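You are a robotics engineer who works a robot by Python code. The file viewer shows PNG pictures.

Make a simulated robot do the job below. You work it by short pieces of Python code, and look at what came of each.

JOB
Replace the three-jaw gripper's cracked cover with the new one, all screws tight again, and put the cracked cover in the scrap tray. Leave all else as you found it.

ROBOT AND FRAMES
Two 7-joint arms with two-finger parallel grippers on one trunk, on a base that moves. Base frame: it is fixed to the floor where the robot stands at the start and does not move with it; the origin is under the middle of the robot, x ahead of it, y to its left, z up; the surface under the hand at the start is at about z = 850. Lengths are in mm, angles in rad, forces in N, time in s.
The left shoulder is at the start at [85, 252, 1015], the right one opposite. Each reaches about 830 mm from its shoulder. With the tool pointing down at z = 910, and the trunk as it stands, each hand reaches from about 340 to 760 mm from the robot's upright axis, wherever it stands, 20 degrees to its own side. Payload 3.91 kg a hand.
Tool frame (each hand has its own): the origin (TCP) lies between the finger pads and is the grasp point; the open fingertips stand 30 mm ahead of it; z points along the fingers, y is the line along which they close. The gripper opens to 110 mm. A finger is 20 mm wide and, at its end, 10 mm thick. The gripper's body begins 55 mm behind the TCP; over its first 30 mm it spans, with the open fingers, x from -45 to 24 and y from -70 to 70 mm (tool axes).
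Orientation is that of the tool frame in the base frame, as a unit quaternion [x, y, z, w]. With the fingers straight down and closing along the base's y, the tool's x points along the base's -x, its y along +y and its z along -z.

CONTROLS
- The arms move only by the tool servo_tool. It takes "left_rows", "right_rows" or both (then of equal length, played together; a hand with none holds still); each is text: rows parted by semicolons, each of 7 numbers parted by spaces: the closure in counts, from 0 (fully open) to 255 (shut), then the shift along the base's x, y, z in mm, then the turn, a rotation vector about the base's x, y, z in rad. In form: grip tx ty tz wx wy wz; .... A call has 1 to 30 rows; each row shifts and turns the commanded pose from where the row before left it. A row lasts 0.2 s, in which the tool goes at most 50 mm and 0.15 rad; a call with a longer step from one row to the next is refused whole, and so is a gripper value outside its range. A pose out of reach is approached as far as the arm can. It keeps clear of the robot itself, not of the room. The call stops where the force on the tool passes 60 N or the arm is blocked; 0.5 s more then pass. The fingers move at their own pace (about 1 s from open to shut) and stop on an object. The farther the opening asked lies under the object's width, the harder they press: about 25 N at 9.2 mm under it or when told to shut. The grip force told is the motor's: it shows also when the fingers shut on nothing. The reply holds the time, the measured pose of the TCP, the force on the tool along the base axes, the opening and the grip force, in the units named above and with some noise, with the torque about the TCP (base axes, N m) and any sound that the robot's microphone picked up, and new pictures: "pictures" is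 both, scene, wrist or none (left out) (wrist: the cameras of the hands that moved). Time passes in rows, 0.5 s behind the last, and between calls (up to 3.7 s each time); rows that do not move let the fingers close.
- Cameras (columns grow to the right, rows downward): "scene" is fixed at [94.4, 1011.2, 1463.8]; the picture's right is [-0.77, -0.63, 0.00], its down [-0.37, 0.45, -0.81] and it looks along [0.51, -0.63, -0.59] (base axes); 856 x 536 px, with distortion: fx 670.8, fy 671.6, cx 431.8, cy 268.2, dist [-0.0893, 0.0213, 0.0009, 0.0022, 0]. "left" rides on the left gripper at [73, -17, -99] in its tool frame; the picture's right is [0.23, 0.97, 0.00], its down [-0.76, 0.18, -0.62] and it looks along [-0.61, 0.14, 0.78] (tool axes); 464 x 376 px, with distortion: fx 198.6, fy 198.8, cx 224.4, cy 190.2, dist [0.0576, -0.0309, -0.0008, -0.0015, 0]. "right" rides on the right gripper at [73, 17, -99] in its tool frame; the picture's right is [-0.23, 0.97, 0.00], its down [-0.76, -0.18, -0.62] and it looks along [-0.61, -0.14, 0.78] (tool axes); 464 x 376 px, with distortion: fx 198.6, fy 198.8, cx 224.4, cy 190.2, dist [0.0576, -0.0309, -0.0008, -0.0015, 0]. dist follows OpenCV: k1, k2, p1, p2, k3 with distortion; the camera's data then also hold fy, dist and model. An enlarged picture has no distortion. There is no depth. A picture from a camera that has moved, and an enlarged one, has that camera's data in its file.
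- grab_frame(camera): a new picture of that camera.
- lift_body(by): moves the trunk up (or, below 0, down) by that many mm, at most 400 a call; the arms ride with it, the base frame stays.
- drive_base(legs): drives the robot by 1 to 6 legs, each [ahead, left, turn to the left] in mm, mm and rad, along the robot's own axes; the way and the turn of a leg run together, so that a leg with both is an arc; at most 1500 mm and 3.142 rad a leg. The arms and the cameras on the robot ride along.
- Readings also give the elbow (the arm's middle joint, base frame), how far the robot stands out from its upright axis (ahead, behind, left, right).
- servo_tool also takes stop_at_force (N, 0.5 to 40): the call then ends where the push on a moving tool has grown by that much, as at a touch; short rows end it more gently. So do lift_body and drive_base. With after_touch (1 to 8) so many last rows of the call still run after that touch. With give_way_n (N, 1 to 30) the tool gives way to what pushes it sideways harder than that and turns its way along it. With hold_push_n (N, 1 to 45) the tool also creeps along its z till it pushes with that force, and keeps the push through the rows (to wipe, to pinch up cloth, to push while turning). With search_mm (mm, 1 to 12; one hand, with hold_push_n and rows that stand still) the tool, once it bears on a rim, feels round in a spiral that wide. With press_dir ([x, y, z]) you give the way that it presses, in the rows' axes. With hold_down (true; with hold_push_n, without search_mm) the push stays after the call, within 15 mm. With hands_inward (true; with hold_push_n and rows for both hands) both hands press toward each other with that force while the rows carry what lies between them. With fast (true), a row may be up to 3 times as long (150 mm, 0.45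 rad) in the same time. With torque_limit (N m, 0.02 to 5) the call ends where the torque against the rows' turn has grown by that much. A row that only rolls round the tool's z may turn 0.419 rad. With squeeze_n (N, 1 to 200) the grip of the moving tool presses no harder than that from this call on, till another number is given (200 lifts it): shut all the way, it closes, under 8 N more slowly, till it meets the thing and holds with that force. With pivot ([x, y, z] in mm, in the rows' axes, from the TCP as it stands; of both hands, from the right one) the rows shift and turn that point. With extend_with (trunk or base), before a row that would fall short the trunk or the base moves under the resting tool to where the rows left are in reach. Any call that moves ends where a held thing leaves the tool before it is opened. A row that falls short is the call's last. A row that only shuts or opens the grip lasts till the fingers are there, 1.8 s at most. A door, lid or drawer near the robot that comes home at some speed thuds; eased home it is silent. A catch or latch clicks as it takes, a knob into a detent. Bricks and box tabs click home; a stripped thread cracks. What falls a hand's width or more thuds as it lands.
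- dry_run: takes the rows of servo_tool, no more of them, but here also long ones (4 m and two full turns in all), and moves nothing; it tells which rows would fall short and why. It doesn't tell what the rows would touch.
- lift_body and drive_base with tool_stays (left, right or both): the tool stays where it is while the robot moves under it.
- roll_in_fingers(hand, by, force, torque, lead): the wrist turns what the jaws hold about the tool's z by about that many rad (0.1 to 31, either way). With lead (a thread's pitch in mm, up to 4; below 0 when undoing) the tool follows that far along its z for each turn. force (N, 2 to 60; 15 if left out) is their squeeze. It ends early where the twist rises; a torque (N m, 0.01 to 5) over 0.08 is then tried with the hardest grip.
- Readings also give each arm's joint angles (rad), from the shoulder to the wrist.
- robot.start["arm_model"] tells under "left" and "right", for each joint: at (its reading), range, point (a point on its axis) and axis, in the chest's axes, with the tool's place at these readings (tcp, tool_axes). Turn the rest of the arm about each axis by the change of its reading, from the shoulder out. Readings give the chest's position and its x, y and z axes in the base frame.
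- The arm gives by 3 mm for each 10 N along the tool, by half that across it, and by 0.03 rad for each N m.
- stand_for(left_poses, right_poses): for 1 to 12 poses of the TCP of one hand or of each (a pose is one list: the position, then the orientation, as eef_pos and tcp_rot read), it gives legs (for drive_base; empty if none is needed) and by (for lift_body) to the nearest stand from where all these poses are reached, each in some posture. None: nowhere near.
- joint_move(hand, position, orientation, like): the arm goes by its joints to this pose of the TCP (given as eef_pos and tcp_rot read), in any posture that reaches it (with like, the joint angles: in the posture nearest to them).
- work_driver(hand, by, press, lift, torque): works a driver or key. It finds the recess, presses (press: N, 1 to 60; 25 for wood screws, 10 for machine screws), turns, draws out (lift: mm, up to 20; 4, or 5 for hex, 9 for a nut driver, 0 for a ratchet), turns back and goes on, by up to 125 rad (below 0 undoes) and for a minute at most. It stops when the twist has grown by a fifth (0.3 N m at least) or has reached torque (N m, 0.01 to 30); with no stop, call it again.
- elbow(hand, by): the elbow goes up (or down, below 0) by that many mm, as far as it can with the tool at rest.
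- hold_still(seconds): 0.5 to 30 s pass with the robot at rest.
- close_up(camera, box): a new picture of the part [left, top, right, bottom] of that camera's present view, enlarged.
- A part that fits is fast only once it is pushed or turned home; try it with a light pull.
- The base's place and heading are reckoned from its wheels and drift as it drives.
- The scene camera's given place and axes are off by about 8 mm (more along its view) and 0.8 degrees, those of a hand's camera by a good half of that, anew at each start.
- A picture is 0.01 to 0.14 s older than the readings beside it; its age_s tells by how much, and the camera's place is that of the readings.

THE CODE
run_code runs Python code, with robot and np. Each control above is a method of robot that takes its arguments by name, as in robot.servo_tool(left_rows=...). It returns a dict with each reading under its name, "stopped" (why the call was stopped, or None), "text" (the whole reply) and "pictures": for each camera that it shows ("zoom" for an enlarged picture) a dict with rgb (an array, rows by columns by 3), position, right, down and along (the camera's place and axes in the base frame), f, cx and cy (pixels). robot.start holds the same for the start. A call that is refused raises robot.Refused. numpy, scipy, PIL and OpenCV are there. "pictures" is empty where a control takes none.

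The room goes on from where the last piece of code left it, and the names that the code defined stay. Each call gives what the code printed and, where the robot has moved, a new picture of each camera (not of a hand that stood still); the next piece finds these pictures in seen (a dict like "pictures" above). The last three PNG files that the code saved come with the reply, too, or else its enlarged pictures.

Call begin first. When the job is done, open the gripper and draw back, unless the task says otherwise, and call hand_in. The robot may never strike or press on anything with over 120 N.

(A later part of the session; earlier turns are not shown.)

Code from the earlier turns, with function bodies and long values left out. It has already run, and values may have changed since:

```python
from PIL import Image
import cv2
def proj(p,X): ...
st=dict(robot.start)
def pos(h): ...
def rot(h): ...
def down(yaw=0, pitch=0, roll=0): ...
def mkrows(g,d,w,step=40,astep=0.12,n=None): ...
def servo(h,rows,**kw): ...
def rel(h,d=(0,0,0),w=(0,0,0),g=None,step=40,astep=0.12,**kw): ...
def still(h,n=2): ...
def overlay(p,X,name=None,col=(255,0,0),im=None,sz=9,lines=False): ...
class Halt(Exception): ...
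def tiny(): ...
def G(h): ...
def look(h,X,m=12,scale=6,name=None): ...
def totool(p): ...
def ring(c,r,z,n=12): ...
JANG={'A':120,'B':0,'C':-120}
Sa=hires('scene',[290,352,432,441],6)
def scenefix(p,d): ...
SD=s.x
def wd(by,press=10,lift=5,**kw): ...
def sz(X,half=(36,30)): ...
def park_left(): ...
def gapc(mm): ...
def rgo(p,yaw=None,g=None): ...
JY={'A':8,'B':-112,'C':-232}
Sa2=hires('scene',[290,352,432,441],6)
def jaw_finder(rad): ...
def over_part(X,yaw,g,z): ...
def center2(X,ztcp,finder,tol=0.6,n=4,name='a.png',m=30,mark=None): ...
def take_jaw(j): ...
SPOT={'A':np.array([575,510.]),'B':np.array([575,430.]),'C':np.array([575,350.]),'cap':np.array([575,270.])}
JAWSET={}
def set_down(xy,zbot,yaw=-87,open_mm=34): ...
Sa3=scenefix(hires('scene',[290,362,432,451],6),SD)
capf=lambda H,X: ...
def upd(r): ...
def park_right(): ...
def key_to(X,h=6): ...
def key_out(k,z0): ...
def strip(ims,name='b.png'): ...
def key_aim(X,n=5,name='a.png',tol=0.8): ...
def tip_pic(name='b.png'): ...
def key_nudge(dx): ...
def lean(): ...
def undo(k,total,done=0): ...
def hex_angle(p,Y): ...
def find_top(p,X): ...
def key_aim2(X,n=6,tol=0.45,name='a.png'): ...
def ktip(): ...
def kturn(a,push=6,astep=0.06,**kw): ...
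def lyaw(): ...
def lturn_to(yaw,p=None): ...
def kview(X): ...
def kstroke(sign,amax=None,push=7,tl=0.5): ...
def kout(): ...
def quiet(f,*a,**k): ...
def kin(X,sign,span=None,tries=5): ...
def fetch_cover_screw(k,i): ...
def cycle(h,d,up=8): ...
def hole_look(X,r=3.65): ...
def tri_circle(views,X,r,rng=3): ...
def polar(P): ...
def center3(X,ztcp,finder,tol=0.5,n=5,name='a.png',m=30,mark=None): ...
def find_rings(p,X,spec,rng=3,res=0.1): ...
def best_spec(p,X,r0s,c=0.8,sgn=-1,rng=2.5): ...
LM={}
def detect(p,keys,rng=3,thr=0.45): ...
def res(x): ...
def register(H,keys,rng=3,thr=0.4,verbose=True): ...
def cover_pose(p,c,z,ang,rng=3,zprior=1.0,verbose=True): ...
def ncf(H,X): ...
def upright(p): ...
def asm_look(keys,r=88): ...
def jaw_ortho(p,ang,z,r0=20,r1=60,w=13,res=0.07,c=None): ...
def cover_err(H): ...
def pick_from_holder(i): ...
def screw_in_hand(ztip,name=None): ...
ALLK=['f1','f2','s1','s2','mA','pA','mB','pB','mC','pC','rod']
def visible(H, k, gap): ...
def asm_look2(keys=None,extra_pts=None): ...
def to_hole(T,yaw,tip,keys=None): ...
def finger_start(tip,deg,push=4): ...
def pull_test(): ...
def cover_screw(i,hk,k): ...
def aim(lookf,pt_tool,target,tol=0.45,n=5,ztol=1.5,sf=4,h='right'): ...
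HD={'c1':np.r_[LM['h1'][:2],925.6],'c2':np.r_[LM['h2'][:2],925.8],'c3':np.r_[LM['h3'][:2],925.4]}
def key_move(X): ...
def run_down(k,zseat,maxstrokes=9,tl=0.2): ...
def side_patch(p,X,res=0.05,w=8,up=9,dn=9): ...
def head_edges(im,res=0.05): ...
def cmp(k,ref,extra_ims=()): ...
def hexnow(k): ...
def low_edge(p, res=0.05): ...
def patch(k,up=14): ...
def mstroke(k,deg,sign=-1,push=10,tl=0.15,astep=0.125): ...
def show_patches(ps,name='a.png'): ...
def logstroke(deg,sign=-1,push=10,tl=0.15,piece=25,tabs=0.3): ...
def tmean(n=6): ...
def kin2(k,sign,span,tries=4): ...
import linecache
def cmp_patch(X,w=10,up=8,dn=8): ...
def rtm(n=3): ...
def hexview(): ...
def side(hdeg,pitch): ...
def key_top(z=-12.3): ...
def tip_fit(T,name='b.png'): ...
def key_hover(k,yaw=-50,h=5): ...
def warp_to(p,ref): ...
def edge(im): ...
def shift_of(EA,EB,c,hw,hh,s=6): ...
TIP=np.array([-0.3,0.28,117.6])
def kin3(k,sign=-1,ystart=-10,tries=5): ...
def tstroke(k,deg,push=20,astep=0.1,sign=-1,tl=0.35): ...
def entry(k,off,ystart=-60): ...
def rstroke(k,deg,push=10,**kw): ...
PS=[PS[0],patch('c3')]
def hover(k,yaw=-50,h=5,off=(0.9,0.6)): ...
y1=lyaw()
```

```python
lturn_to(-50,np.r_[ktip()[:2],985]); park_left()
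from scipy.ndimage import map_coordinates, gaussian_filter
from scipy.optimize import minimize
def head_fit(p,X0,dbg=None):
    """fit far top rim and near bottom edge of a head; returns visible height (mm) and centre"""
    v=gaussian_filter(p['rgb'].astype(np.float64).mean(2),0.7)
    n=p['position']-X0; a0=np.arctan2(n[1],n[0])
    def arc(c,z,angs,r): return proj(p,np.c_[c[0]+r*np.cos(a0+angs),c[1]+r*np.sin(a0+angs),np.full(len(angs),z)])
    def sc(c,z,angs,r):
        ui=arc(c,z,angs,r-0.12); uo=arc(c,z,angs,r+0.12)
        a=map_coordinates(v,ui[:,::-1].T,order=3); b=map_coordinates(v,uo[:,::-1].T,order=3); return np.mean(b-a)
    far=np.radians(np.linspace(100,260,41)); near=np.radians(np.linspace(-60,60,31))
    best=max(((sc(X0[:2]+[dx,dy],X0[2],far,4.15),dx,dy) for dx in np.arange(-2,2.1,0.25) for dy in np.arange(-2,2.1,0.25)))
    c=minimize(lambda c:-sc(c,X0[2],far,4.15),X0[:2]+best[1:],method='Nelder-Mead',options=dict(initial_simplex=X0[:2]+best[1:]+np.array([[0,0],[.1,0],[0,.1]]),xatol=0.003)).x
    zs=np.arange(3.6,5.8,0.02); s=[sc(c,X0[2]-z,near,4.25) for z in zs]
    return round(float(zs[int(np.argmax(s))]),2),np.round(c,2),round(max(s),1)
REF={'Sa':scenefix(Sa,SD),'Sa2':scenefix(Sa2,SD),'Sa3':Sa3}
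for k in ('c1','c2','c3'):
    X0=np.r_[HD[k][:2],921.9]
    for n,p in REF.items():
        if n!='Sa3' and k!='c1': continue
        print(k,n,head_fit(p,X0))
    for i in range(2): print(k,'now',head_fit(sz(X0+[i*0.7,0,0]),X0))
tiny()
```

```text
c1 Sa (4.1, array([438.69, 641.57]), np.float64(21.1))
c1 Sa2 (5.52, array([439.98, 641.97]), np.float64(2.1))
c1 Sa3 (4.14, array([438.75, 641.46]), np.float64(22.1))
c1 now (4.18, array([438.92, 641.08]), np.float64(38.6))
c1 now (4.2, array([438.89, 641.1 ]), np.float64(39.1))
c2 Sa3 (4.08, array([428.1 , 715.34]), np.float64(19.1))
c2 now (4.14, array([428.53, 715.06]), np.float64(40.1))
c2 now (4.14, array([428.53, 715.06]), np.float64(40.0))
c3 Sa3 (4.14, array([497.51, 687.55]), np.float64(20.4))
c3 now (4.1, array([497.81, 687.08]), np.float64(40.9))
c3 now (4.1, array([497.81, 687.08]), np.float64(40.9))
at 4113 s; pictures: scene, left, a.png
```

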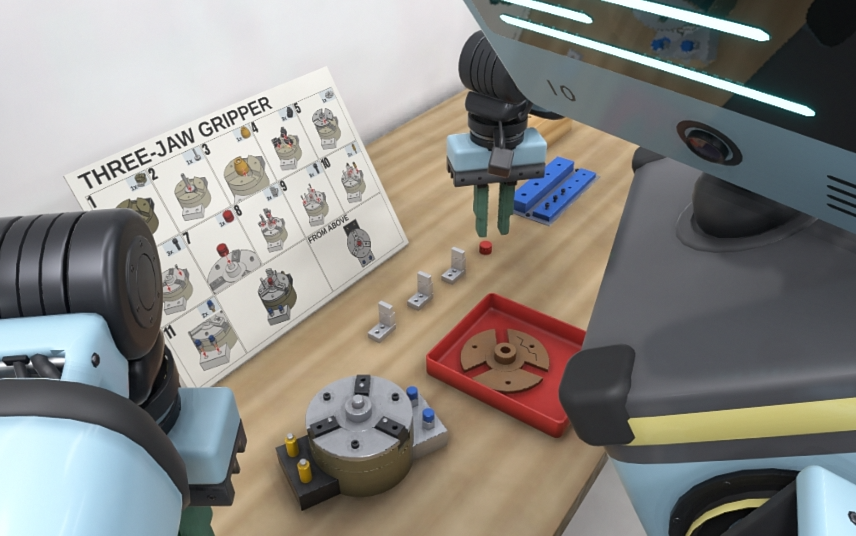

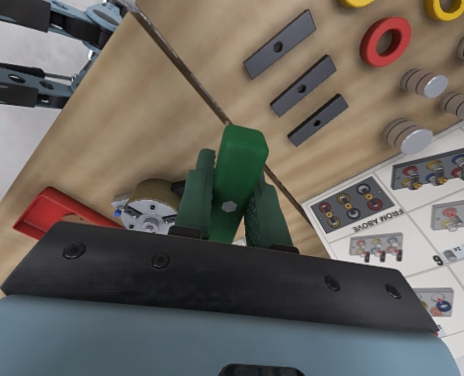

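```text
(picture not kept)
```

```python
key_move(HD['c3'])
for push,astep in ((20,0.4),(20,0.4),(20,0.1),(30,0.1),(30,0.4)):
    o=tstroke('c3',200,push=push,astep=astep)
    if o['stopped']: break
lturn_to(-50,np.r_[ktip()[:2],965]); print(key_top(-12.3)); tiny()
```

```text
rim 0.8 [ 0.21  0.43 -5.64]
c3 push 20 key -200 hex 12.4 -> 3.6 (-8.8) lag 14 Tz [0.06, 0.05] F [-2.8, 0.3, 18.9] tries 1
 rim 0.3 [ 0.24  0.19 -7.47]
 rim 0.5 [-0.06  0.29 -7.01]
c3 push 20 key -200 hex 2.7 -> 58.0 (-4.7) lag 18 Tz [0.07, 0.08] F [-0.8, 0.8, 17.4] tries 2
 rim 0.2 [-0.14 -0.23 -6.2 ]
c3 push 20 key -199 hex 57.9 -> 57.0 (-0.9) lag 21 Tz [0.03, 0.04] F [0.0, 1.3, 18.9] tries 1
 rim 0.4 [-0.27  0.27 -5.18]
c3 push 30 key -200 hex 56.7 -> 25.0 (-31.7) lag 58 Tz [0.13, 0.1] F [-1.8, 1.0, 30.5] tries 1
c3 push 30 key -200 hex 24.8 -> 23.6 (-1.2) lag 29 Tz [0.11, 0.01] F [-0.9, 0.2, 30.0] tries 0
(array([ -2.07,   0.47, -12.3 ]), np.float64(7.938365923588983))
at 4292 s; pictures: scene, left, a.png
```

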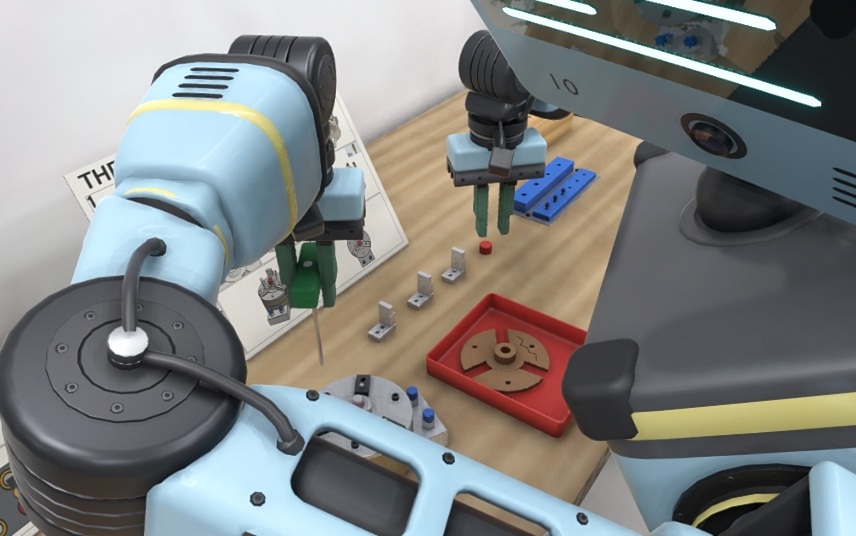

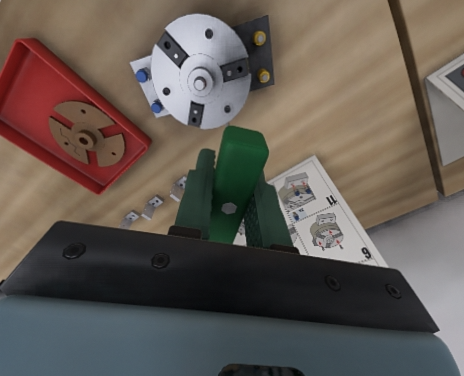

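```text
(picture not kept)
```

```python
def tip_measure(L0=None):
    lturn_to(-50,np.r_[ktip()[:2],965]); lturn_to(-50,[545,720,965])
    tp,af=key_top(-12.3); ztop=-99+86.7*7.69/af; print('top',tp,'af %.2f'%af,'z of top %.1f'%ztop)
    g=G('left'); z=sz(ktip()); im=overlay(z,g['tp']+g['tq'].apply([TIP,TIP-[0,0,20]]),lines=True); c=proj(z,ktip())[0].astype(int); Image.fromarray(im[c[1]-100:c[1]+50,c[0]-75:c[0]+75]).resize((600,600),Image.BICUBIC).save('a.png')
    tip_fit(TIP)
tip_measure()
```

```text
top [ -2.14   0.48 -12.3 ] af 7.95 z of top -15.2
at 4294 s; pictures: scene, left, a.png, b.png
```

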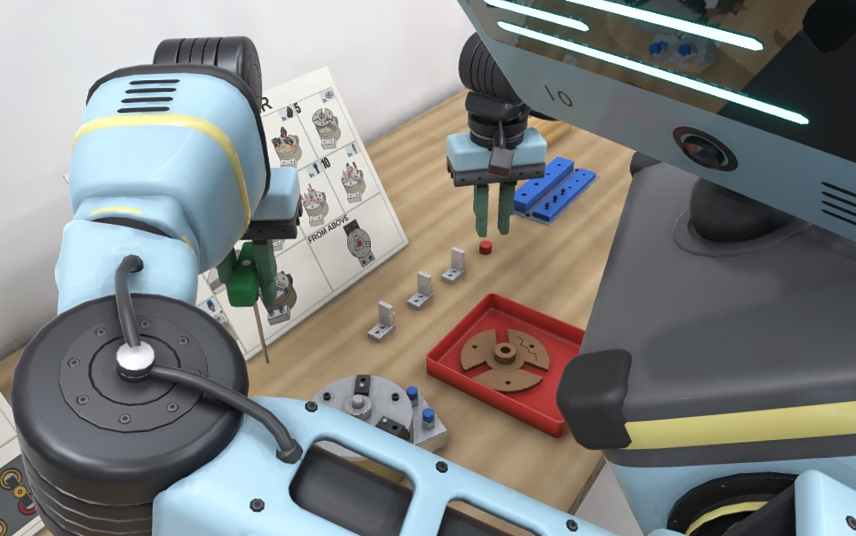

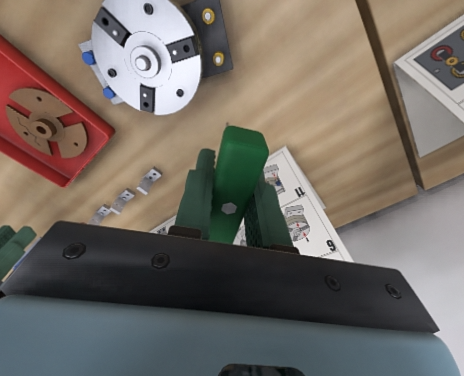

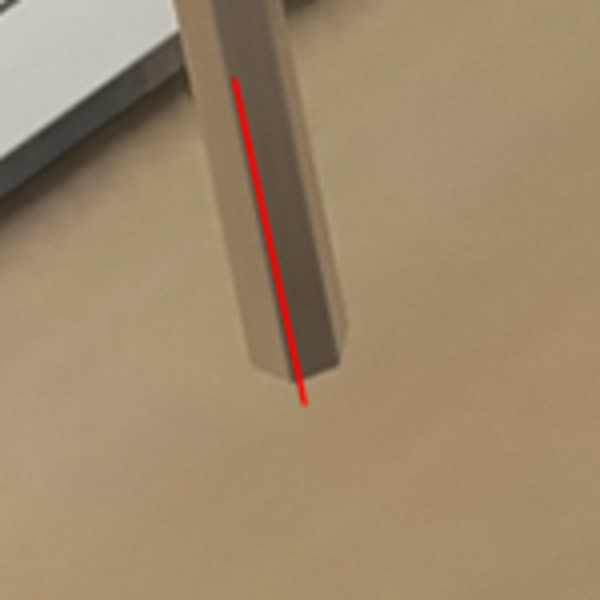

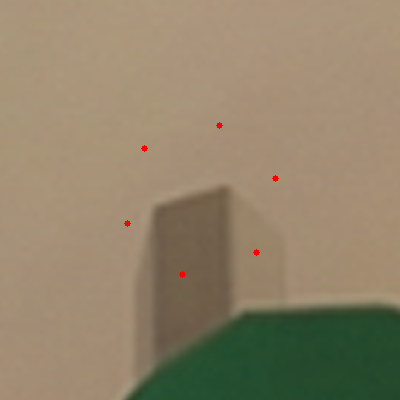

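```python
TIP=np.array([-0.8,0.7,114.2]); tip_fit(TIP)
key_move(HD['c1'])
tstroke('c1',45,push=10,tl=0.12); tstroke('c1',100,push=20,tl=0.2)
```

```text
c1 push 10 key -45 hex 37.4 -> 32.2 (-5.2) lag 49 Tz [0.06] F [0.0, 0.2, 9.5] tries 0
c1 push 20 key -100 hex 33.8 -> 12.9 (-20.9) lag 29 Tz [0.09] F [-1.4, 0.1, 20.0] tries 0
at 4331 s; pictures: scene, left, b.png
```

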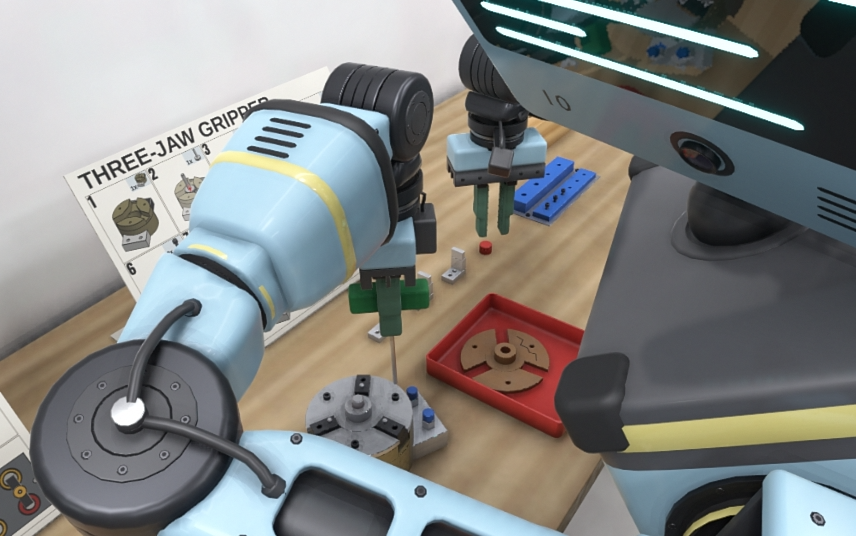

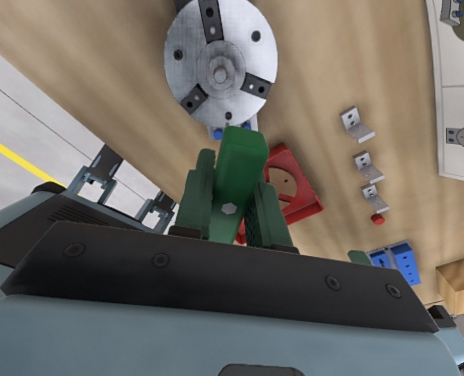

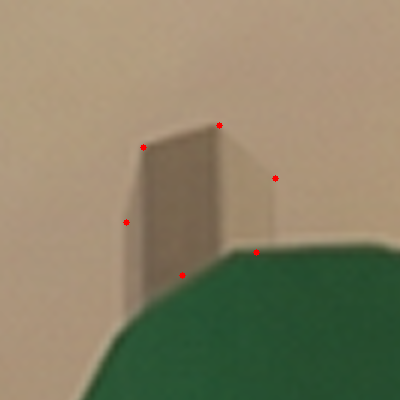

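```python
def tip_len():
    global TIP
    af=np.mean([key_top(-12.3)[1] for i in range(2)]); L=114.2+((-99+86.7*7.69/af)+15.2); print('  af %.2f length %.1f'%(af,L)); TIP=np.r_[TIP[:2],L]
def tighten(k,push=27,deg=150,n=4):
    for i in range(n):
        ha,dp,t=kin3(k,sign=-1,ystart=-62+deg/2); y0=lyaw(); Ts=[]
        servo('left',['255 0 0 0 0 0 0']*2,hold_push_n=push); left=deg
        while left>1:
            b=min(left,80); left-=b
            o=servo('left',mkrows(255,[0,0,0],[0,0,-np.radians(b)],astep=0.12),hold_push_n=push,pivot=rot('left').apply(TIP).tolist(),torque_limit=0.3); Ts.append(st['left_ft_torque'][2])
            if o['stopped']: break
        y1=lyaw(); rel('left',[0,0,12+0.3*push],step=2); tip_len(); h1=hexnow(k); adv=(ha-h1[0]+10)%60-10
        print(k,'key %.0f'%(y1-y0),'hex %.1f -> %.1f advance %.1f'%(ha,h1[0],adv),'Tz',Ts,'tries',t)
        if o['stopped'] or (adv<4 and np.mean(Ts)>0.06): return True
    return False
print(tighten('c1')); tiny()
```

```text
af 7.85 length 115.3
c1 key -150 hex 11.2 -> 48.5 advance 22.7 Tz [0.05, 0.15] tries 0
 rim 0.7 [ 0.2   0.25 -6.64]
 rim -0.1 [-0.2  -0.28 -6.77]
 rim 0.2 [ 0.91  0.12 -5.91]
 rim 0.6 [ 0.41 -0.08 -5.14]
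 rim 1.1 [ 0.62 -0.09 -7.17]
Traceback (most recent call last):
  File "code192", line 16, in <module>
    print(tighten('c1')); tiny()
          ~~~~~~~^^^^^^
  File "code192", line 6, in tighten
    ha,dp,t=kin3(k,sign=-1,ystart=-62+deg/2); y0=lyaw(); Ts=[]
            ~~~~^^^^^^^^^^^^^^^^^^^^^^^^^^^^
  File "code183", line 21, in kin3
    raise Halt('not in')
Halt: not in
at 4414 s; pictures: scene, left, 5672_zoom.png, 5676_zoom.png, 5680_zoom.png
```

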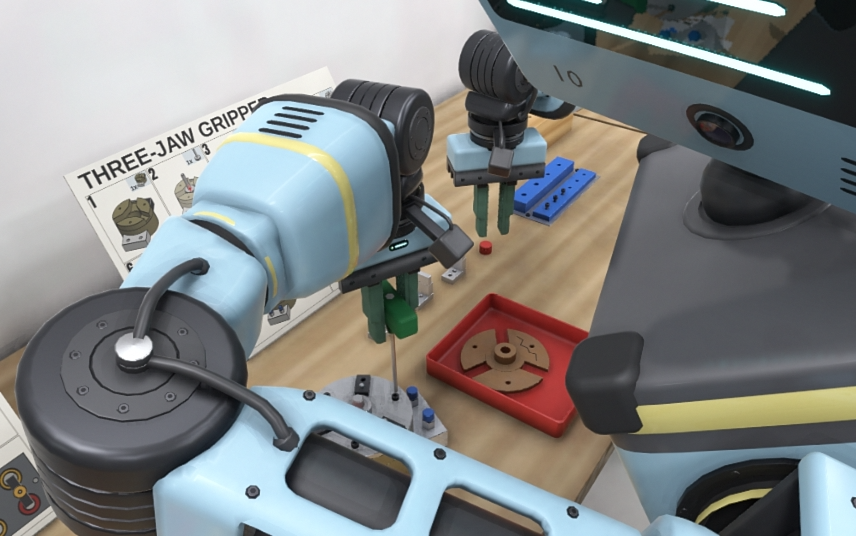

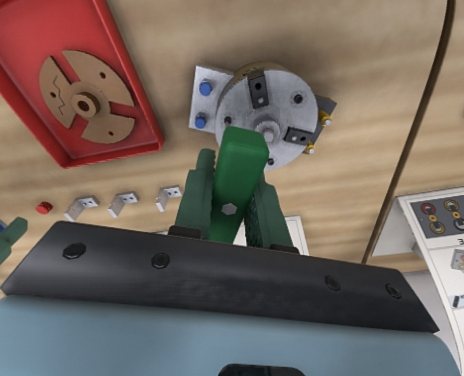

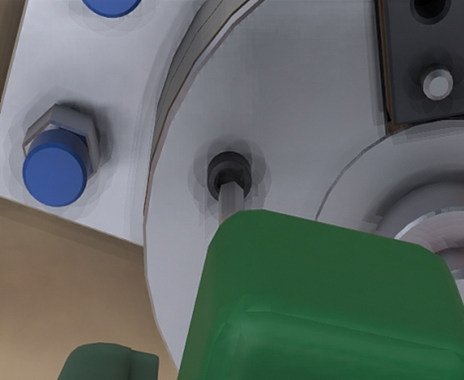

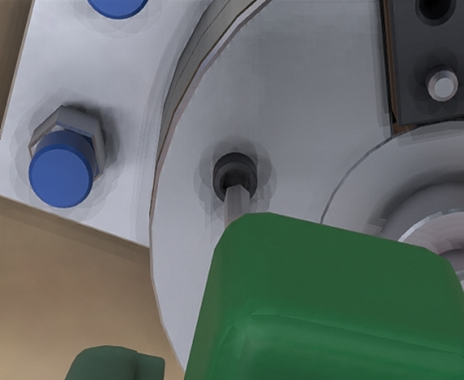

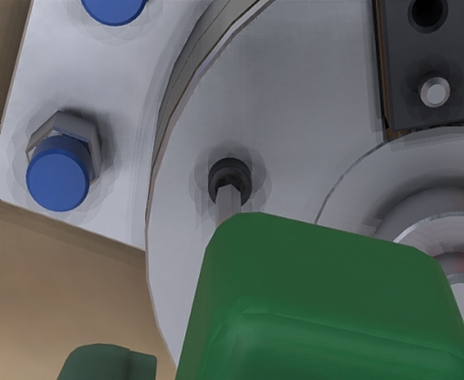

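```python
rel('left',[0,0,10],step=3)
def edge_score(v,P,Q,n=14,w=0.8):
    t=np.linspace(0.15,0.85,n)[:,None]; M=P+(Q-P)*t; d=(Q-P)/np.linalg.norm(Q-P); nn=np.array([-d[1],d[0]])*w
    return np.linalg.norm([np.mean(map_coordinates(c,(M+nn)[:,::-1].T,order=1)-map_coordinates(c,(M-nn)[:,::-1].T,order=1)) for c in v])
def chans(p): return [gaussian_filter(p['rgb'][...,i].astype(float),0.7) for i in range(3)]
def hexv(T,dz=0): return np.array([[T[0]+2.31*np.cos(a),T[1]+2.31*np.sin(a),T[2]-dz] for a in np.radians(np.arange(0,360,60))])
def tip_auto(show=True):
    global TIP
    if ktip()[2]<960: lturn_to(lyaw(),np.r_[ktip()[:2],985])
    lturn_to(-50,np.r_[ktip()[:2],max(985,ktip()[2])]); lturn_to(-50,[545,720,985]); lturn_to(-50,[545,720,965])
    kl=look('left',[pos('left')+rot('left').apply([0,0,118])],10,6); Ht=totool(kl); v=chans(kl)
    def s1(T):
        a=proj(Ht,hexv(T)); b=proj(Ht,hexv(T,7)); return sum(min(30,edge_score(v,*e)) for e in ((a[0],a[5]),(a[0],a[1]),(a[0],b[0]),(a[5],b[5]),(a[1],b[1])))
    best=max((s1(TIP+[dx,dy,0]),dx,dy) for dx in np.arange(-3,3.1,0.15) for dy in np.arange(-1.5,1.6,0.15)); T1=TIP+[best[1],best[2],0]
    g=G('left'); z=sz(ktip()); vz=chans(z); cam=Ht['position']
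    def s2(L,e):
        T=cam+(T1-cam)*(L-cam[2])/(T1[2]-cam[2]); a=proj(z,g['tp']+g['tq'].apply(hexv(T)))+[e,0]; b=proj(z,g['tp']+g['tq'].apply(hexv(T,8)))+[e,0]; i=int(np.argmax(a[:,1])); j,k=(i+1)%6,(i-1)%6
        return sum(min(30,edge_score(vz,*e_)) for e_ in ((a[i],a[j]),(a[i],a[k]),(a[i],b[i]),(a[j],b[j]),(a[k],b[k])))
    b2=max((s2(L,e),L,e) for L in np.arange(TIP[2]-6,TIP[2]+4,0.2) for e in np.arange(-5,5.1,0.5)); L=b2[1]
    TIP=cam+(T1-cam)*(L-cam[2])/(T1[2]-cam[2]); print('TIP',TIP,'scores %.0f %.0f'%(best[0],b2[0]),b2[2])
    if show:
        tip_fit(TIP); im=overlay(z,g['tp']+g['tq'].apply([TIP,TIP-[0,0,20]]),lines=True); c=proj(z,ktip())[0].astype(int)
        Image.fromarray(np.hstack([np.array(Image.open('b.png'))[...,:3],cv2.resize(im[c[1]-60:c[1]+40,c[0]-50:c[0]+50],(400,400),interpolation=cv2.INTER_CUBIC)])).save('b.png')
tip_auto()
```

```text
TIP [ -1.07   0.25 116.9 ] scores 120 129 -1.0
at 4422 s; pictures: scene, left, b.png
```

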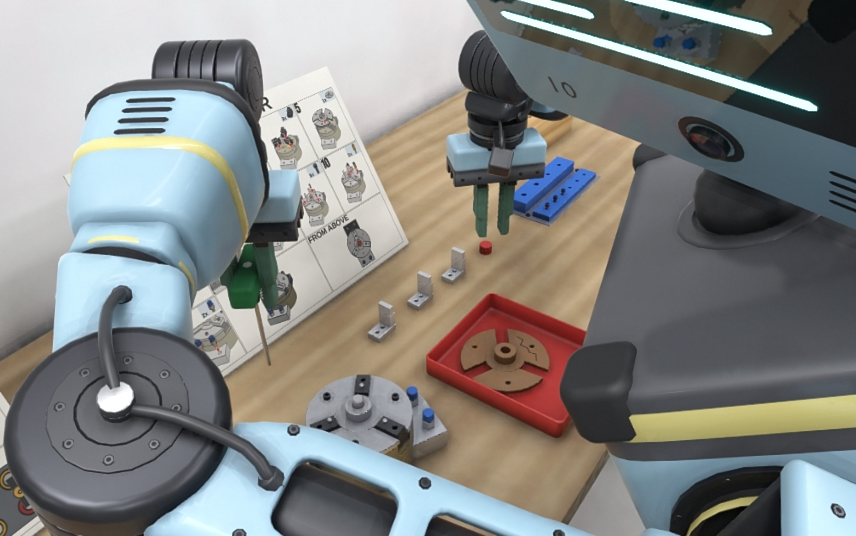

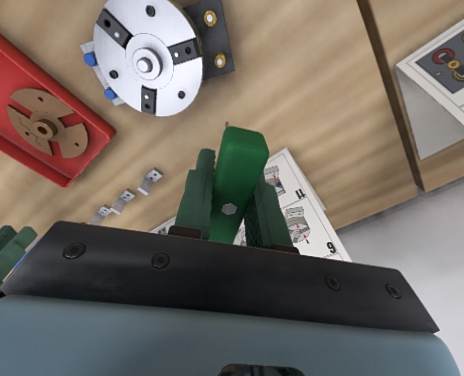

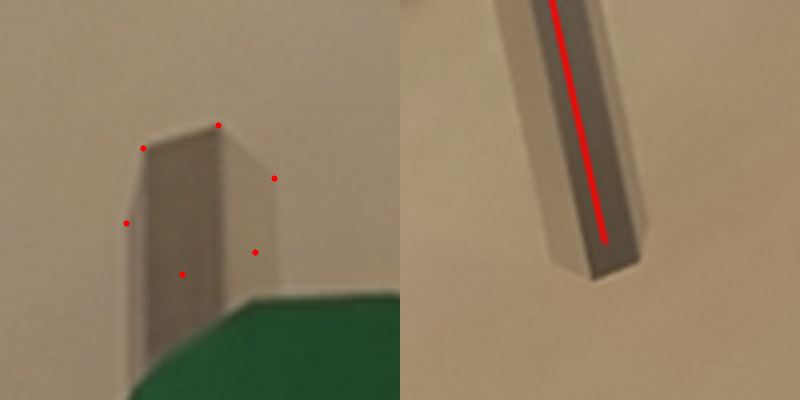

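```python
def tighten(k,push=27,deg=150,n=4):
    for i in range(n):
        key_move(HD[k]); ha,dp,t=kin3(k,sign=-1,ystart=-62+deg/2); y0=lyaw(); Ts=[]
        servo('left',['255 0 0 0 0 0 0']*2,hold_push_n=push); left=deg
        while left>1:
            b=min(left,80); left-=b
            o=servo('left',mkrows(255,[0,0,0],[0,0,-np.radians(b)],astep=0.12),hold_push_n=push,pivot=rot('left').apply(TIP).tolist(),torque_limit=0.3); Ts.append(st['left_ft_torque'][2])
            if o['stopped']: break
        y1=lyaw(); rel('left',[0,0,12+0.3*push],step=2); h1=hexnow(k); adv=(ha-h1[0]+10)%60-10
        print(k,'key %.0f'%(y1-y0),'hex %.1f -> %.1f advance %.1f'%(ha,h1[0],adv),'Tz',Ts,'tries',t); tip_auto()
        if o['stopped'] or (adv<4 and np.mean(Ts)>0.06): return True
    return False
print(tighten('c1',n=3)); print(tighten('c2'))
```

```text
c1 key -150 hex 47.4 -> 47.8 advance -0.4 Tz [0.13, 0.07] tries 0
TIP [ -4.09   0.3  120.7 ] scores 115 18 -3.5
True
Traceback (most recent call last):
  File "code194", line 13, in <module>
    print(tighten('c1',n=3)); print(tighten('c2'))
                                    ~~~~~~~^^^^^^
  File "code194", line 3, in tighten
    key_move(HD[k]); ha,dp,t=kin3(k,sign=-1,ystart=-62+deg/2); y0=lyaw(); Ts=[]
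                             ~~~~^^^^^^^^^^^^^^^^^^^^^^^^^^^^
  File "code183", line 18, in kin3
    if depth>5: raise Halt('too deep')
                ^^^^^^^^^^^^^^^^^^^^^^
Halt: too deep
at 4471 s; pictures: scene, left, b.png
```

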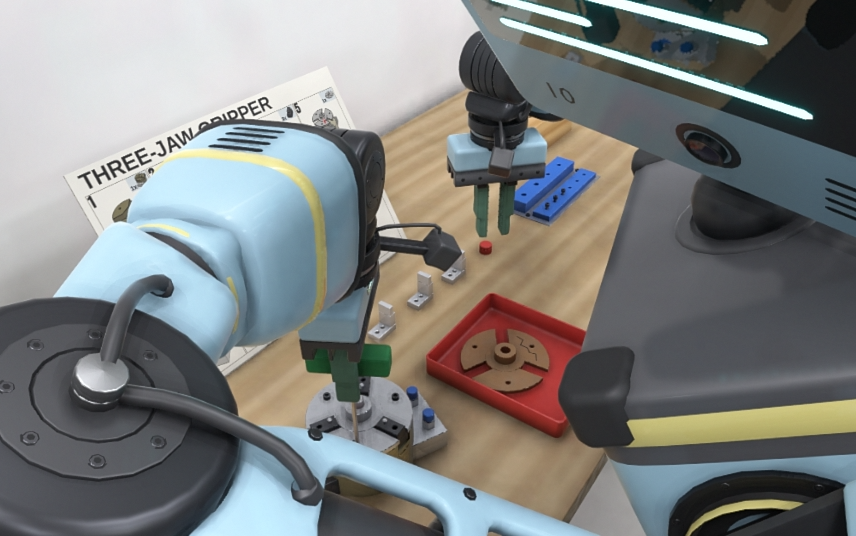

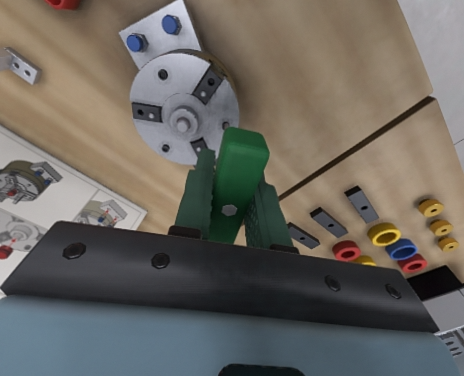

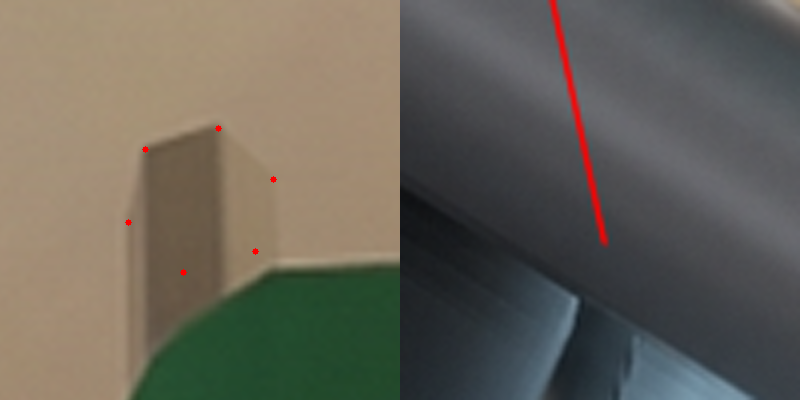

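```python
print(ktip(),st['left_wrist_force'],st['left_elbow'])
rel('left',[0,0,12],step=3); TIP=np.array([-1.8,0.3,114.0])
lturn_to(-50,np.r_[ktip()[:2],985]); print(st['left_elbow'])
upd(robot.elbow(hand='left',by=1190-st['left_elbow'][2])); print(st['left_elbow'],st['left_joint angles'])
tip_auto(); print(st['left_elbow'])
```

```text
[428.99 715.66 915.28] [0.0, 0.8, 7.5] [274.8, 981.1, 1273.4]
[282.0, 985.7, 1256.3]
[310.5, 982.9, 1191.9] [2.309, 0.387, -1.276, 1.871, 1.897, -1.855, 0.4]
TIP [ -1.72  -0.13 114.2 ] scores 120 125 3.0
[336.0, 938.1, 1209.6]
at 4480 s; pictures: scene, left, b.png
```

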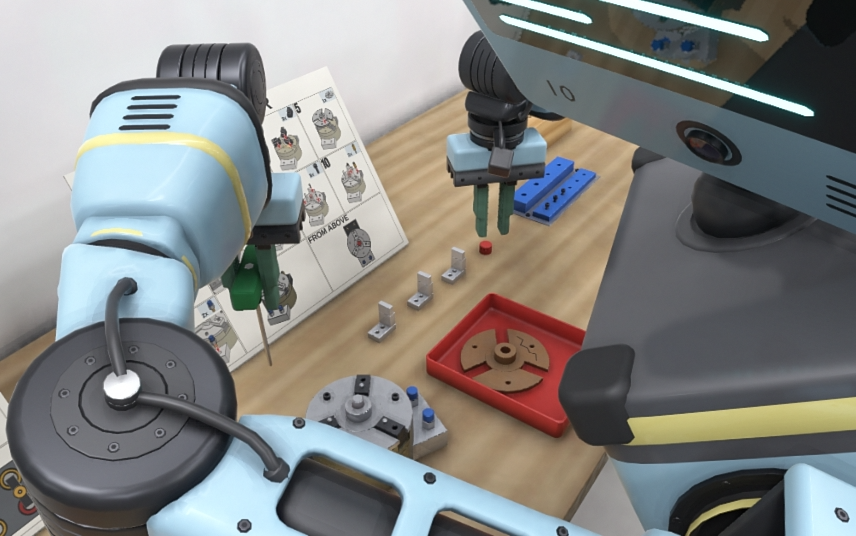

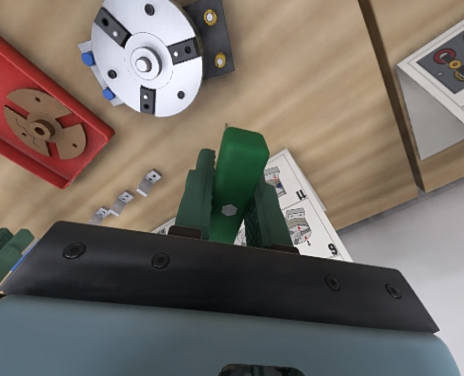

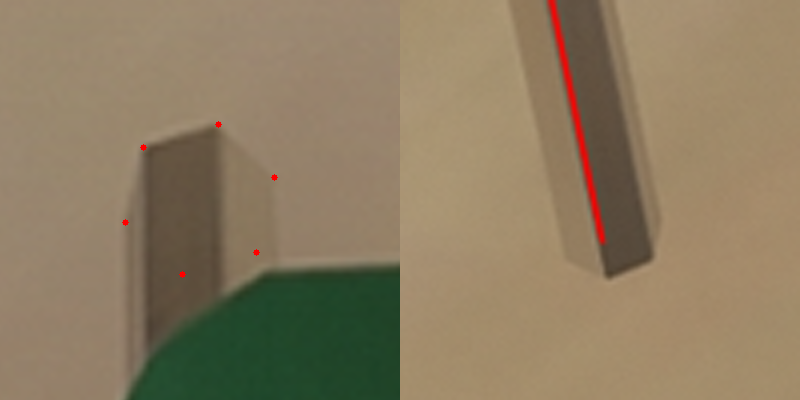

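```python
_tip_auto0=tip_auto
def elbow_low(z=1195):
    if st['left_elbow'][2]>z+25: upd(robot.elbow(hand='left',by=z-st['left_elbow'][2]))
def tip_auto(show=True):
    old=TIP.copy(); lturn_to(lyaw(),np.r_[ktip()[:2],985]); elbow_low(); _tip_auto0(show)
    if abs(TIP[2]-old[2])>3.6: raise Halt('length jumped')
HD['c2']=np.array([429.0,715.0,922.1])
print(tighten('c2'))
```

```text
c2 key -150 hex 37.0 -> 29.4 advance 7.6 Tz [0.08, 0.06] tries 0
TIP [ -1.88  -0.54 113.  ] scores 117 137 3.5
 rim 1.3 [ 0.11 -0.41 -5.78]
c2 key -150 hex 29.1 -> 26.4 advance 2.7 Tz [0.08, 0.04] tries 1
TIP [ -2.17  -0.58 114.2 ] scores 122 127 5.0
c2 key -150 hex 25.7 -> 24.2 advance 1.5 Tz [0.13, 0.11] tries 0
TIP [ -1.59  -0.73 112.6 ] scores 118 130 4.0
True
at 4575 s; pictures: scene, b.png
```

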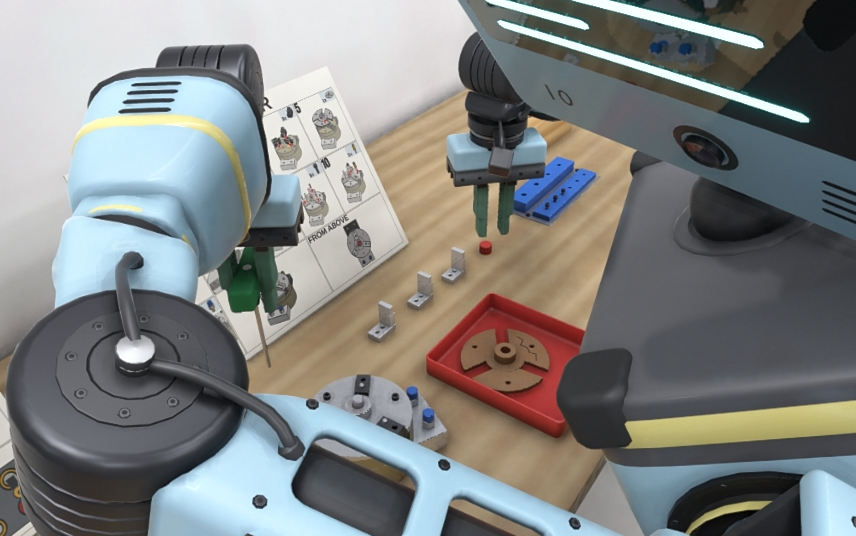

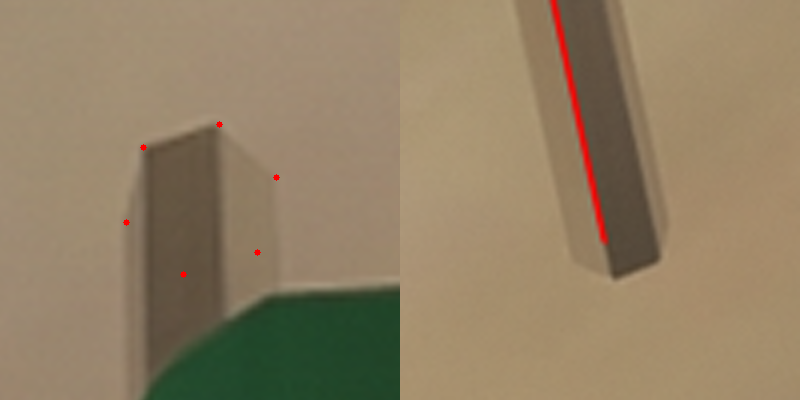

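```python
lturn_to(-50,np.r_[ktip()[:2],985]); park_left(); elbow_low(); print(st['left_elbow'])
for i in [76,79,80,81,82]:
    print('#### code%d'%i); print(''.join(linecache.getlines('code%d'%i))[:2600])
tiny()
```

```text
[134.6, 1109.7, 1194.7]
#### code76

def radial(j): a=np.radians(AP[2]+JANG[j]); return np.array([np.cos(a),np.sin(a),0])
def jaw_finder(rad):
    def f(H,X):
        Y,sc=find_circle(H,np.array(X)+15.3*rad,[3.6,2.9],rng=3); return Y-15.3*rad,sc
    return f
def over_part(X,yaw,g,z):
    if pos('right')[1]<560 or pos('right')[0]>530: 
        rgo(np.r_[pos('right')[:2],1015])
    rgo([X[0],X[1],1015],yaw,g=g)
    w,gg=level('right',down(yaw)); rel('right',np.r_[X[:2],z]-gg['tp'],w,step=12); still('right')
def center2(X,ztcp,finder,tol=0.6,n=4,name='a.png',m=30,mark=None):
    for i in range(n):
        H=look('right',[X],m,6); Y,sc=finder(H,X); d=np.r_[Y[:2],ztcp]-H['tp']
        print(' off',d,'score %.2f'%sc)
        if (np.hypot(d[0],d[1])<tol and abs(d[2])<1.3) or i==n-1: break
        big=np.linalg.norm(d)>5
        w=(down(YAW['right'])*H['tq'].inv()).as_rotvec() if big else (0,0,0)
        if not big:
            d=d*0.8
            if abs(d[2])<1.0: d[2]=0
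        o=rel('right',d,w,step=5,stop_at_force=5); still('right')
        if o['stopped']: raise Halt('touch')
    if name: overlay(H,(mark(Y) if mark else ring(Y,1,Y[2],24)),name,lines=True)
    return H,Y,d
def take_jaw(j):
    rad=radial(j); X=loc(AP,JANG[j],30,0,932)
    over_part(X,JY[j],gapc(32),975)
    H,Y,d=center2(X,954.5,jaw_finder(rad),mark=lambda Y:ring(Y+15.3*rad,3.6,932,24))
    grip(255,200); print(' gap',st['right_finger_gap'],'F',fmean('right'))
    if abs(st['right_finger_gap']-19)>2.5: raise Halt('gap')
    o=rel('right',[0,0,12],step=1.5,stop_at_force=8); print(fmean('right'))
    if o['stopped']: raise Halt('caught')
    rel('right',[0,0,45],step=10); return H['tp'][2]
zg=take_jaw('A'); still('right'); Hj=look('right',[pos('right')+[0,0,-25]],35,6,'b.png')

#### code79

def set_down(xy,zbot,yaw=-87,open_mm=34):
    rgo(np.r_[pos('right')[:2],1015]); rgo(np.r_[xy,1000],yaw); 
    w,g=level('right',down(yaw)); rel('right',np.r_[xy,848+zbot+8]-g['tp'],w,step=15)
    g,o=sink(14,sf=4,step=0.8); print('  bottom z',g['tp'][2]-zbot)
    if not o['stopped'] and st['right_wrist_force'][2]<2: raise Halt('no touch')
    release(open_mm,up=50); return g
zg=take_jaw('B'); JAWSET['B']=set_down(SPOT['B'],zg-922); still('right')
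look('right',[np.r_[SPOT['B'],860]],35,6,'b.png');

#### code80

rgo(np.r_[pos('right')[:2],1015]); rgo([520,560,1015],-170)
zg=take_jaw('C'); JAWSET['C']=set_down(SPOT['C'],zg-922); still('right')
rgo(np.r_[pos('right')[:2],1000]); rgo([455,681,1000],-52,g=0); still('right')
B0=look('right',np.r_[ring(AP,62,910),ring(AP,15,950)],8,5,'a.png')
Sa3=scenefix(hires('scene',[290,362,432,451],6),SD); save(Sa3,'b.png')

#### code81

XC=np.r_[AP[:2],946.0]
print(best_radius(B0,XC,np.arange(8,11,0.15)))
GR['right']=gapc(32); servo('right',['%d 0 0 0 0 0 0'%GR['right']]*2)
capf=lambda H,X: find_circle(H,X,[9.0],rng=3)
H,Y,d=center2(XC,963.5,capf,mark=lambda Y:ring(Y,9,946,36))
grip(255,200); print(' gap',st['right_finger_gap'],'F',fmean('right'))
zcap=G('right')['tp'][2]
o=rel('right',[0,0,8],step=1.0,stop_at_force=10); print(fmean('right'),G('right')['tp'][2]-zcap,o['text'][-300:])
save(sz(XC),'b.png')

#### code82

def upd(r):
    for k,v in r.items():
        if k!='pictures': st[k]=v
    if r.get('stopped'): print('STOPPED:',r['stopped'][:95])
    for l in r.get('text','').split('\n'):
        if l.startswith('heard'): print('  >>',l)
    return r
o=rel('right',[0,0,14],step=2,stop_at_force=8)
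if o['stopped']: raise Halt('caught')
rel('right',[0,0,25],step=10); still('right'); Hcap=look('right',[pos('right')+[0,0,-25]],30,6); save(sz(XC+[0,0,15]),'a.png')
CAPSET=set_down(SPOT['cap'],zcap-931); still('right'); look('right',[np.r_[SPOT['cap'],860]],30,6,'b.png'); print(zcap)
at 4579 s; pictures: scene, left, a.png
```

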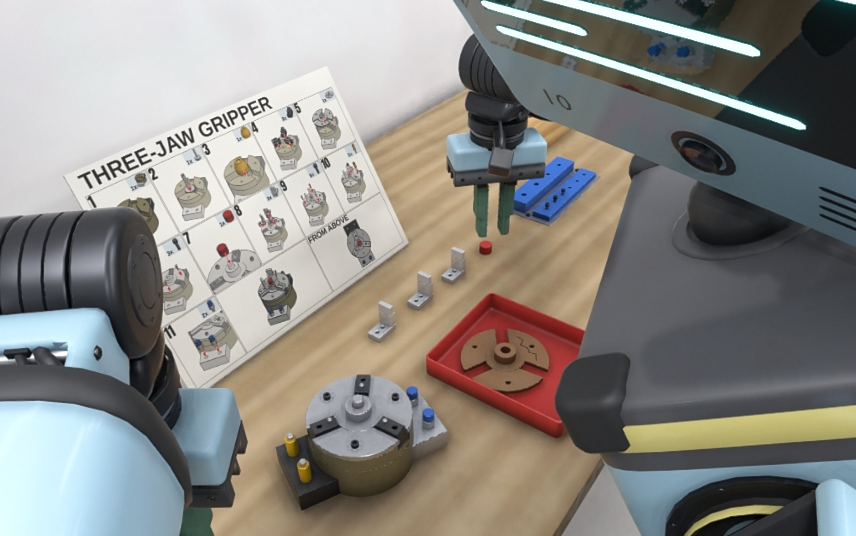

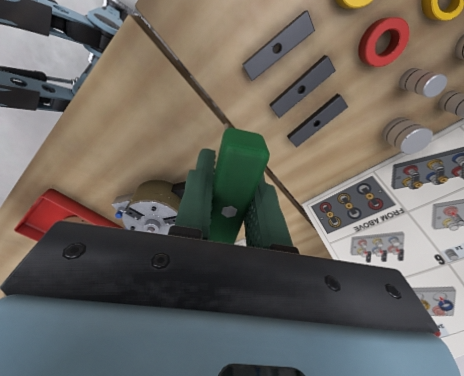

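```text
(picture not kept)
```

```python
print(LM); print(SPOT,JAWSET,JY,JANG,ALLK); tiny()
```

```text
{'f1': array([410.97, 620.02, 897.42]), 'f2': array([446.32, 606.01, 897.52]), 's1': array([464.77, 755.83, 904.25]), 's2': array([500.14, 741.88, 904.29]), 'mA': array([410.6 , 674.5 , 922.21]), 'pA': array([422.5 , 676.25, 927.18]), 'mB': array([472.08, 722.85, 922.15]), 'pB': array([467.62, 711.69, 927.2 ]), 'mC': array([482.99, 645.74, 922.25]), 'pC': array([475.55, 655.12, 927.17]), 'h1': array([439.69, 640.92, 911.35]), 'h2': array([428.8 , 714.68, 911.27]), 'h3': array([498.08, 687.26, 911.18]), 'rod': array([455.63, 680.85, 941.03])}
{'A': array([575., 510.]), 'B': array([575., 430.]), 'C': array([575., 350.]), 'cap': array([575., 270.])} {'A': {'position': array([587.66, 582.43, 970.97]), 'right': array([ 0.98, -0.17, -0.  ]), 'down': array([-0.13, -0.77,  0.62]), 'along': array([-0.11, -0.61, -0.78]), 'f': 198.6, 'cx': 224.4, 'cy': 190.2, 'fy': 198.8, 'dist': array([ 0.06, -0.03, -0.  , -0.  ,  0.  ]), 'model': 'radial', 'age_s': 0.043, 'rgb': array([[[115,  96,  76],
        [114,  95,  76],
        [116,  97,  77],
        ...,
        [195, 186, 180],
        [194, 185, 180],
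        [196, 187, 181]],

       [[116,  97,  77],
        [116,  97,  77],
        [116,  96,  77],
        ...,
        [194, 186, 179],
        [196, 187, 181],
        [195, 187, 180]],

       [[116,  96,  77],
        [116,  96,  78],
        [117,  97,  78],
        ...,
        [195, 187, 180],
        [195, 187, 181],
        [194, 186, 180]],

       ...,

       [[119, 140, 152],
        [120, 140, 152],
        [119, 140, 151],
        ...,
        [123, 144, 155],
        [124, 145, 155],
        [124, 145, 155]],

       [[119, 140, 152],
        [119, 140, 152],
        [119, 140, 151],
        ...,
        [123, 143, 154],
        [123, 144, 154],
        [123, 145, 154]],

       [[119, 139, 151],
        [120, 140, 152],
        [120, 140, 153],
        ...,
        [123, 143, 153],
        [123, 144, 154],
        [122, 144, 154]]], shape=(376, 464, 3), dtype=uint8), 'cam': 'right', 'raw': {'position': array([588. , 586.6, 980.9]), 'right': array([ 0.98, -0.18, -0.  ]), 'down': array([-0.14, -0.77,  0.62]), 'along': array([-0.11, -0.61, -0.78])}, 'tq': Rotation.from_matrix(array([[-0.05,  1.  , -0.  ],
                            [ 1.  ,  0.05, -0.  ],
                            [-0.  , -0.  , -1.  ]])), 'tp': array([575.07, 512.4 , 880.93])}, 'B': {'position': array([586.9 , 500.52, 972.78]), 'right': array([ 0.99, -0.17, -0.  ]), 'down': array([-0.13, -0.77,  0.63]), 'along': array([-0.11, -0.62, -0.78]), 'f': 198.6, 'cx': 224.4, 'cy': 190.2, 'fy': 198.8, 'dist': array([ 0.06, -0.03, -0.  , -0.  ,  0.  ]), 'model': 'radial', 'age_s': 0.035, 'rgb': array([[[121, 101,  81],
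        [123, 102,  84],
        [125, 103,  85],
        ...,
        [192, 184, 177],
        [191, 184, 178],
        [192, 187, 180]],

       [[119,  99,  80],
        [120, 100,  81],
        [124, 102,  84],
        ...,
        [191, 183, 176],
        [192, 184, 178],
        [191, 184, 177]],

       [[118,  98,  79],
        [121, 100,  81],
        [122, 100,  82],
        ...,
        [191, 183, 177],
        [193, 184, 178],
        [193, 185, 179]],

       ...,

       [[112, 129, 139],
        [112, 129, 140],
        [112, 129, 140],
        ...,
        [121, 140, 150],
        [120, 138, 147],
        [121, 138, 148]],

       [[111, 129, 140],
        [111, 129, 140],
        [112, 130, 141],
        ...,
        [120, 138, 148],
        [120, 138, 147],
        [120, 137, 148]],

       [[111, 130, 141],
        [112, 130, 141],
        [112, 131, 141],
        ...,
        [121, 139, 149],
        [120, 137, 147],
        [120, 137, 148]]], shape=(376, 464, 3), dtype=uint8), 'cam': 'right', 'raw': {'position': array([587.5, 504.7, 982.1]), 'right': array([ 0.98, -0.18,  0.  ]), 'down': array([-0.14, -0.77,  0.63]), 'along': array([-0.11, -0.62, -0.78])}, 'tq': Rotation.from_matrix(array([[-0.05,  1.  ,  0.  ],
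                            [ 1.  ,  0.05, -0.  ],
                            [-0.  , -0.  , -1.  ]])), 'tp': array([574.64, 430.06, 883.03])}, 'C': {'position': array([586.45, 421.26, 972.21]), 'right': array([ 0.99, -0.17, -0.01]), 'down': array([-0.13, -0.78,  0.62]), 'along': array([-0.11, -0.61, -0.79]), 'f': 198.6, 'cx': 224.4, 'cy': 190.2, 'fy': 198.8, 'dist': array([ 0.06, -0.03, -0.  , -0.  ,  0.  ]), 'model': 'radial', 'age_s': 0.039, 'rgb': array([[[ 66,  55,  43],
        [ 72,  60,  48],
        [ 74,  61,  49],
        ...,
        [ 64,  59,  56],
        [124, 119, 117],
        [130, 124, 123]],

       [[ 62,  51,  40],
        [ 68,  57,  45],
        [ 72,  60,  48],
        ...,
        [ 63,  59,  56],
        [112, 108, 106],
        [129, 124, 122]],

       [[ 59,  48,  37],
        [ 65,  53,  42],
        [ 70,  58,  46],
        ...,
        [ 62,  58,  55],
        [102,  98,  96],
        [129, 124, 122]],

       ...,

       [[110, 127, 138],
        [111, 128, 138],
        [112, 128, 138],
        ...,
        [124, 142, 151],
        [124, 142, 151],
        [124, 141, 151]],

       [[112, 129, 140],
        [112, 128, 139],
        [111, 127, 138],
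        ...,
        [122, 140, 150],
        [123, 141, 151],
        [124, 141, 151]],

       [[110, 127, 138],
        [111, 127, 138],
        [111, 127, 138],
        ...,
        [123, 140, 150],
        [124, 140, 151],
        [124, 140, 151]]], shape=(376, 464, 3), dtype=uint8), 'cam': 'right', 'raw': {'position': array([586.6, 425.4, 980.6]), 'right': array([ 0.98, -0.18, -0.  ]), 'down': array([-0.14, -0.77,  0.62]), 'along': array([-0.11, -0.61, -0.79])}, 'tq': Rotation.from_matrix(array([[-0.05,  1.  , -0.  ],
                            [ 1.  ,  0.05,  0.01],
                            [ 0.01, -0.  , -1.  ]])), 'tp': array([573.97, 351.72, 881.77])}} {'A': 8, 'B': -112, 'C': -232} {'A': 120, 'B': 0, 'C': -120} ['f1', 'f2', 's1', 's2', 'mA', 'pA', 'mB', 'pB', 'mC', 'pC', 'rod']
at 4579 s; pictures: a.png
```

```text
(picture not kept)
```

```python
rgo([540,330,1000],-87,g=gapc(34)); rgo([575,270,960],-87); rgo([575,270,915],-87); still('right')
XCAP=np.array([575,271,863.8])
H,Y,d=center3(XCAP,882.5,capf,tol=0.5,n=5,mark=lambda Y:ring(Y,9,Y[2],36),m=25); print(Y,H['tp'])
```

```text
(p, c, z, half, res=0.15, grid=10, name=None, pts=None)
 off [  0.59  -0.68 -33.74] score 0.32
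 off [ 0.68 -0.38  0.34] score 0.47
 off [-0.03 -0.23 -0.16] score 0.45
[575.7 271.  863.8] [575.73 271.23 882.66]
at 4589 s; pictures: scene, right, a.png
```

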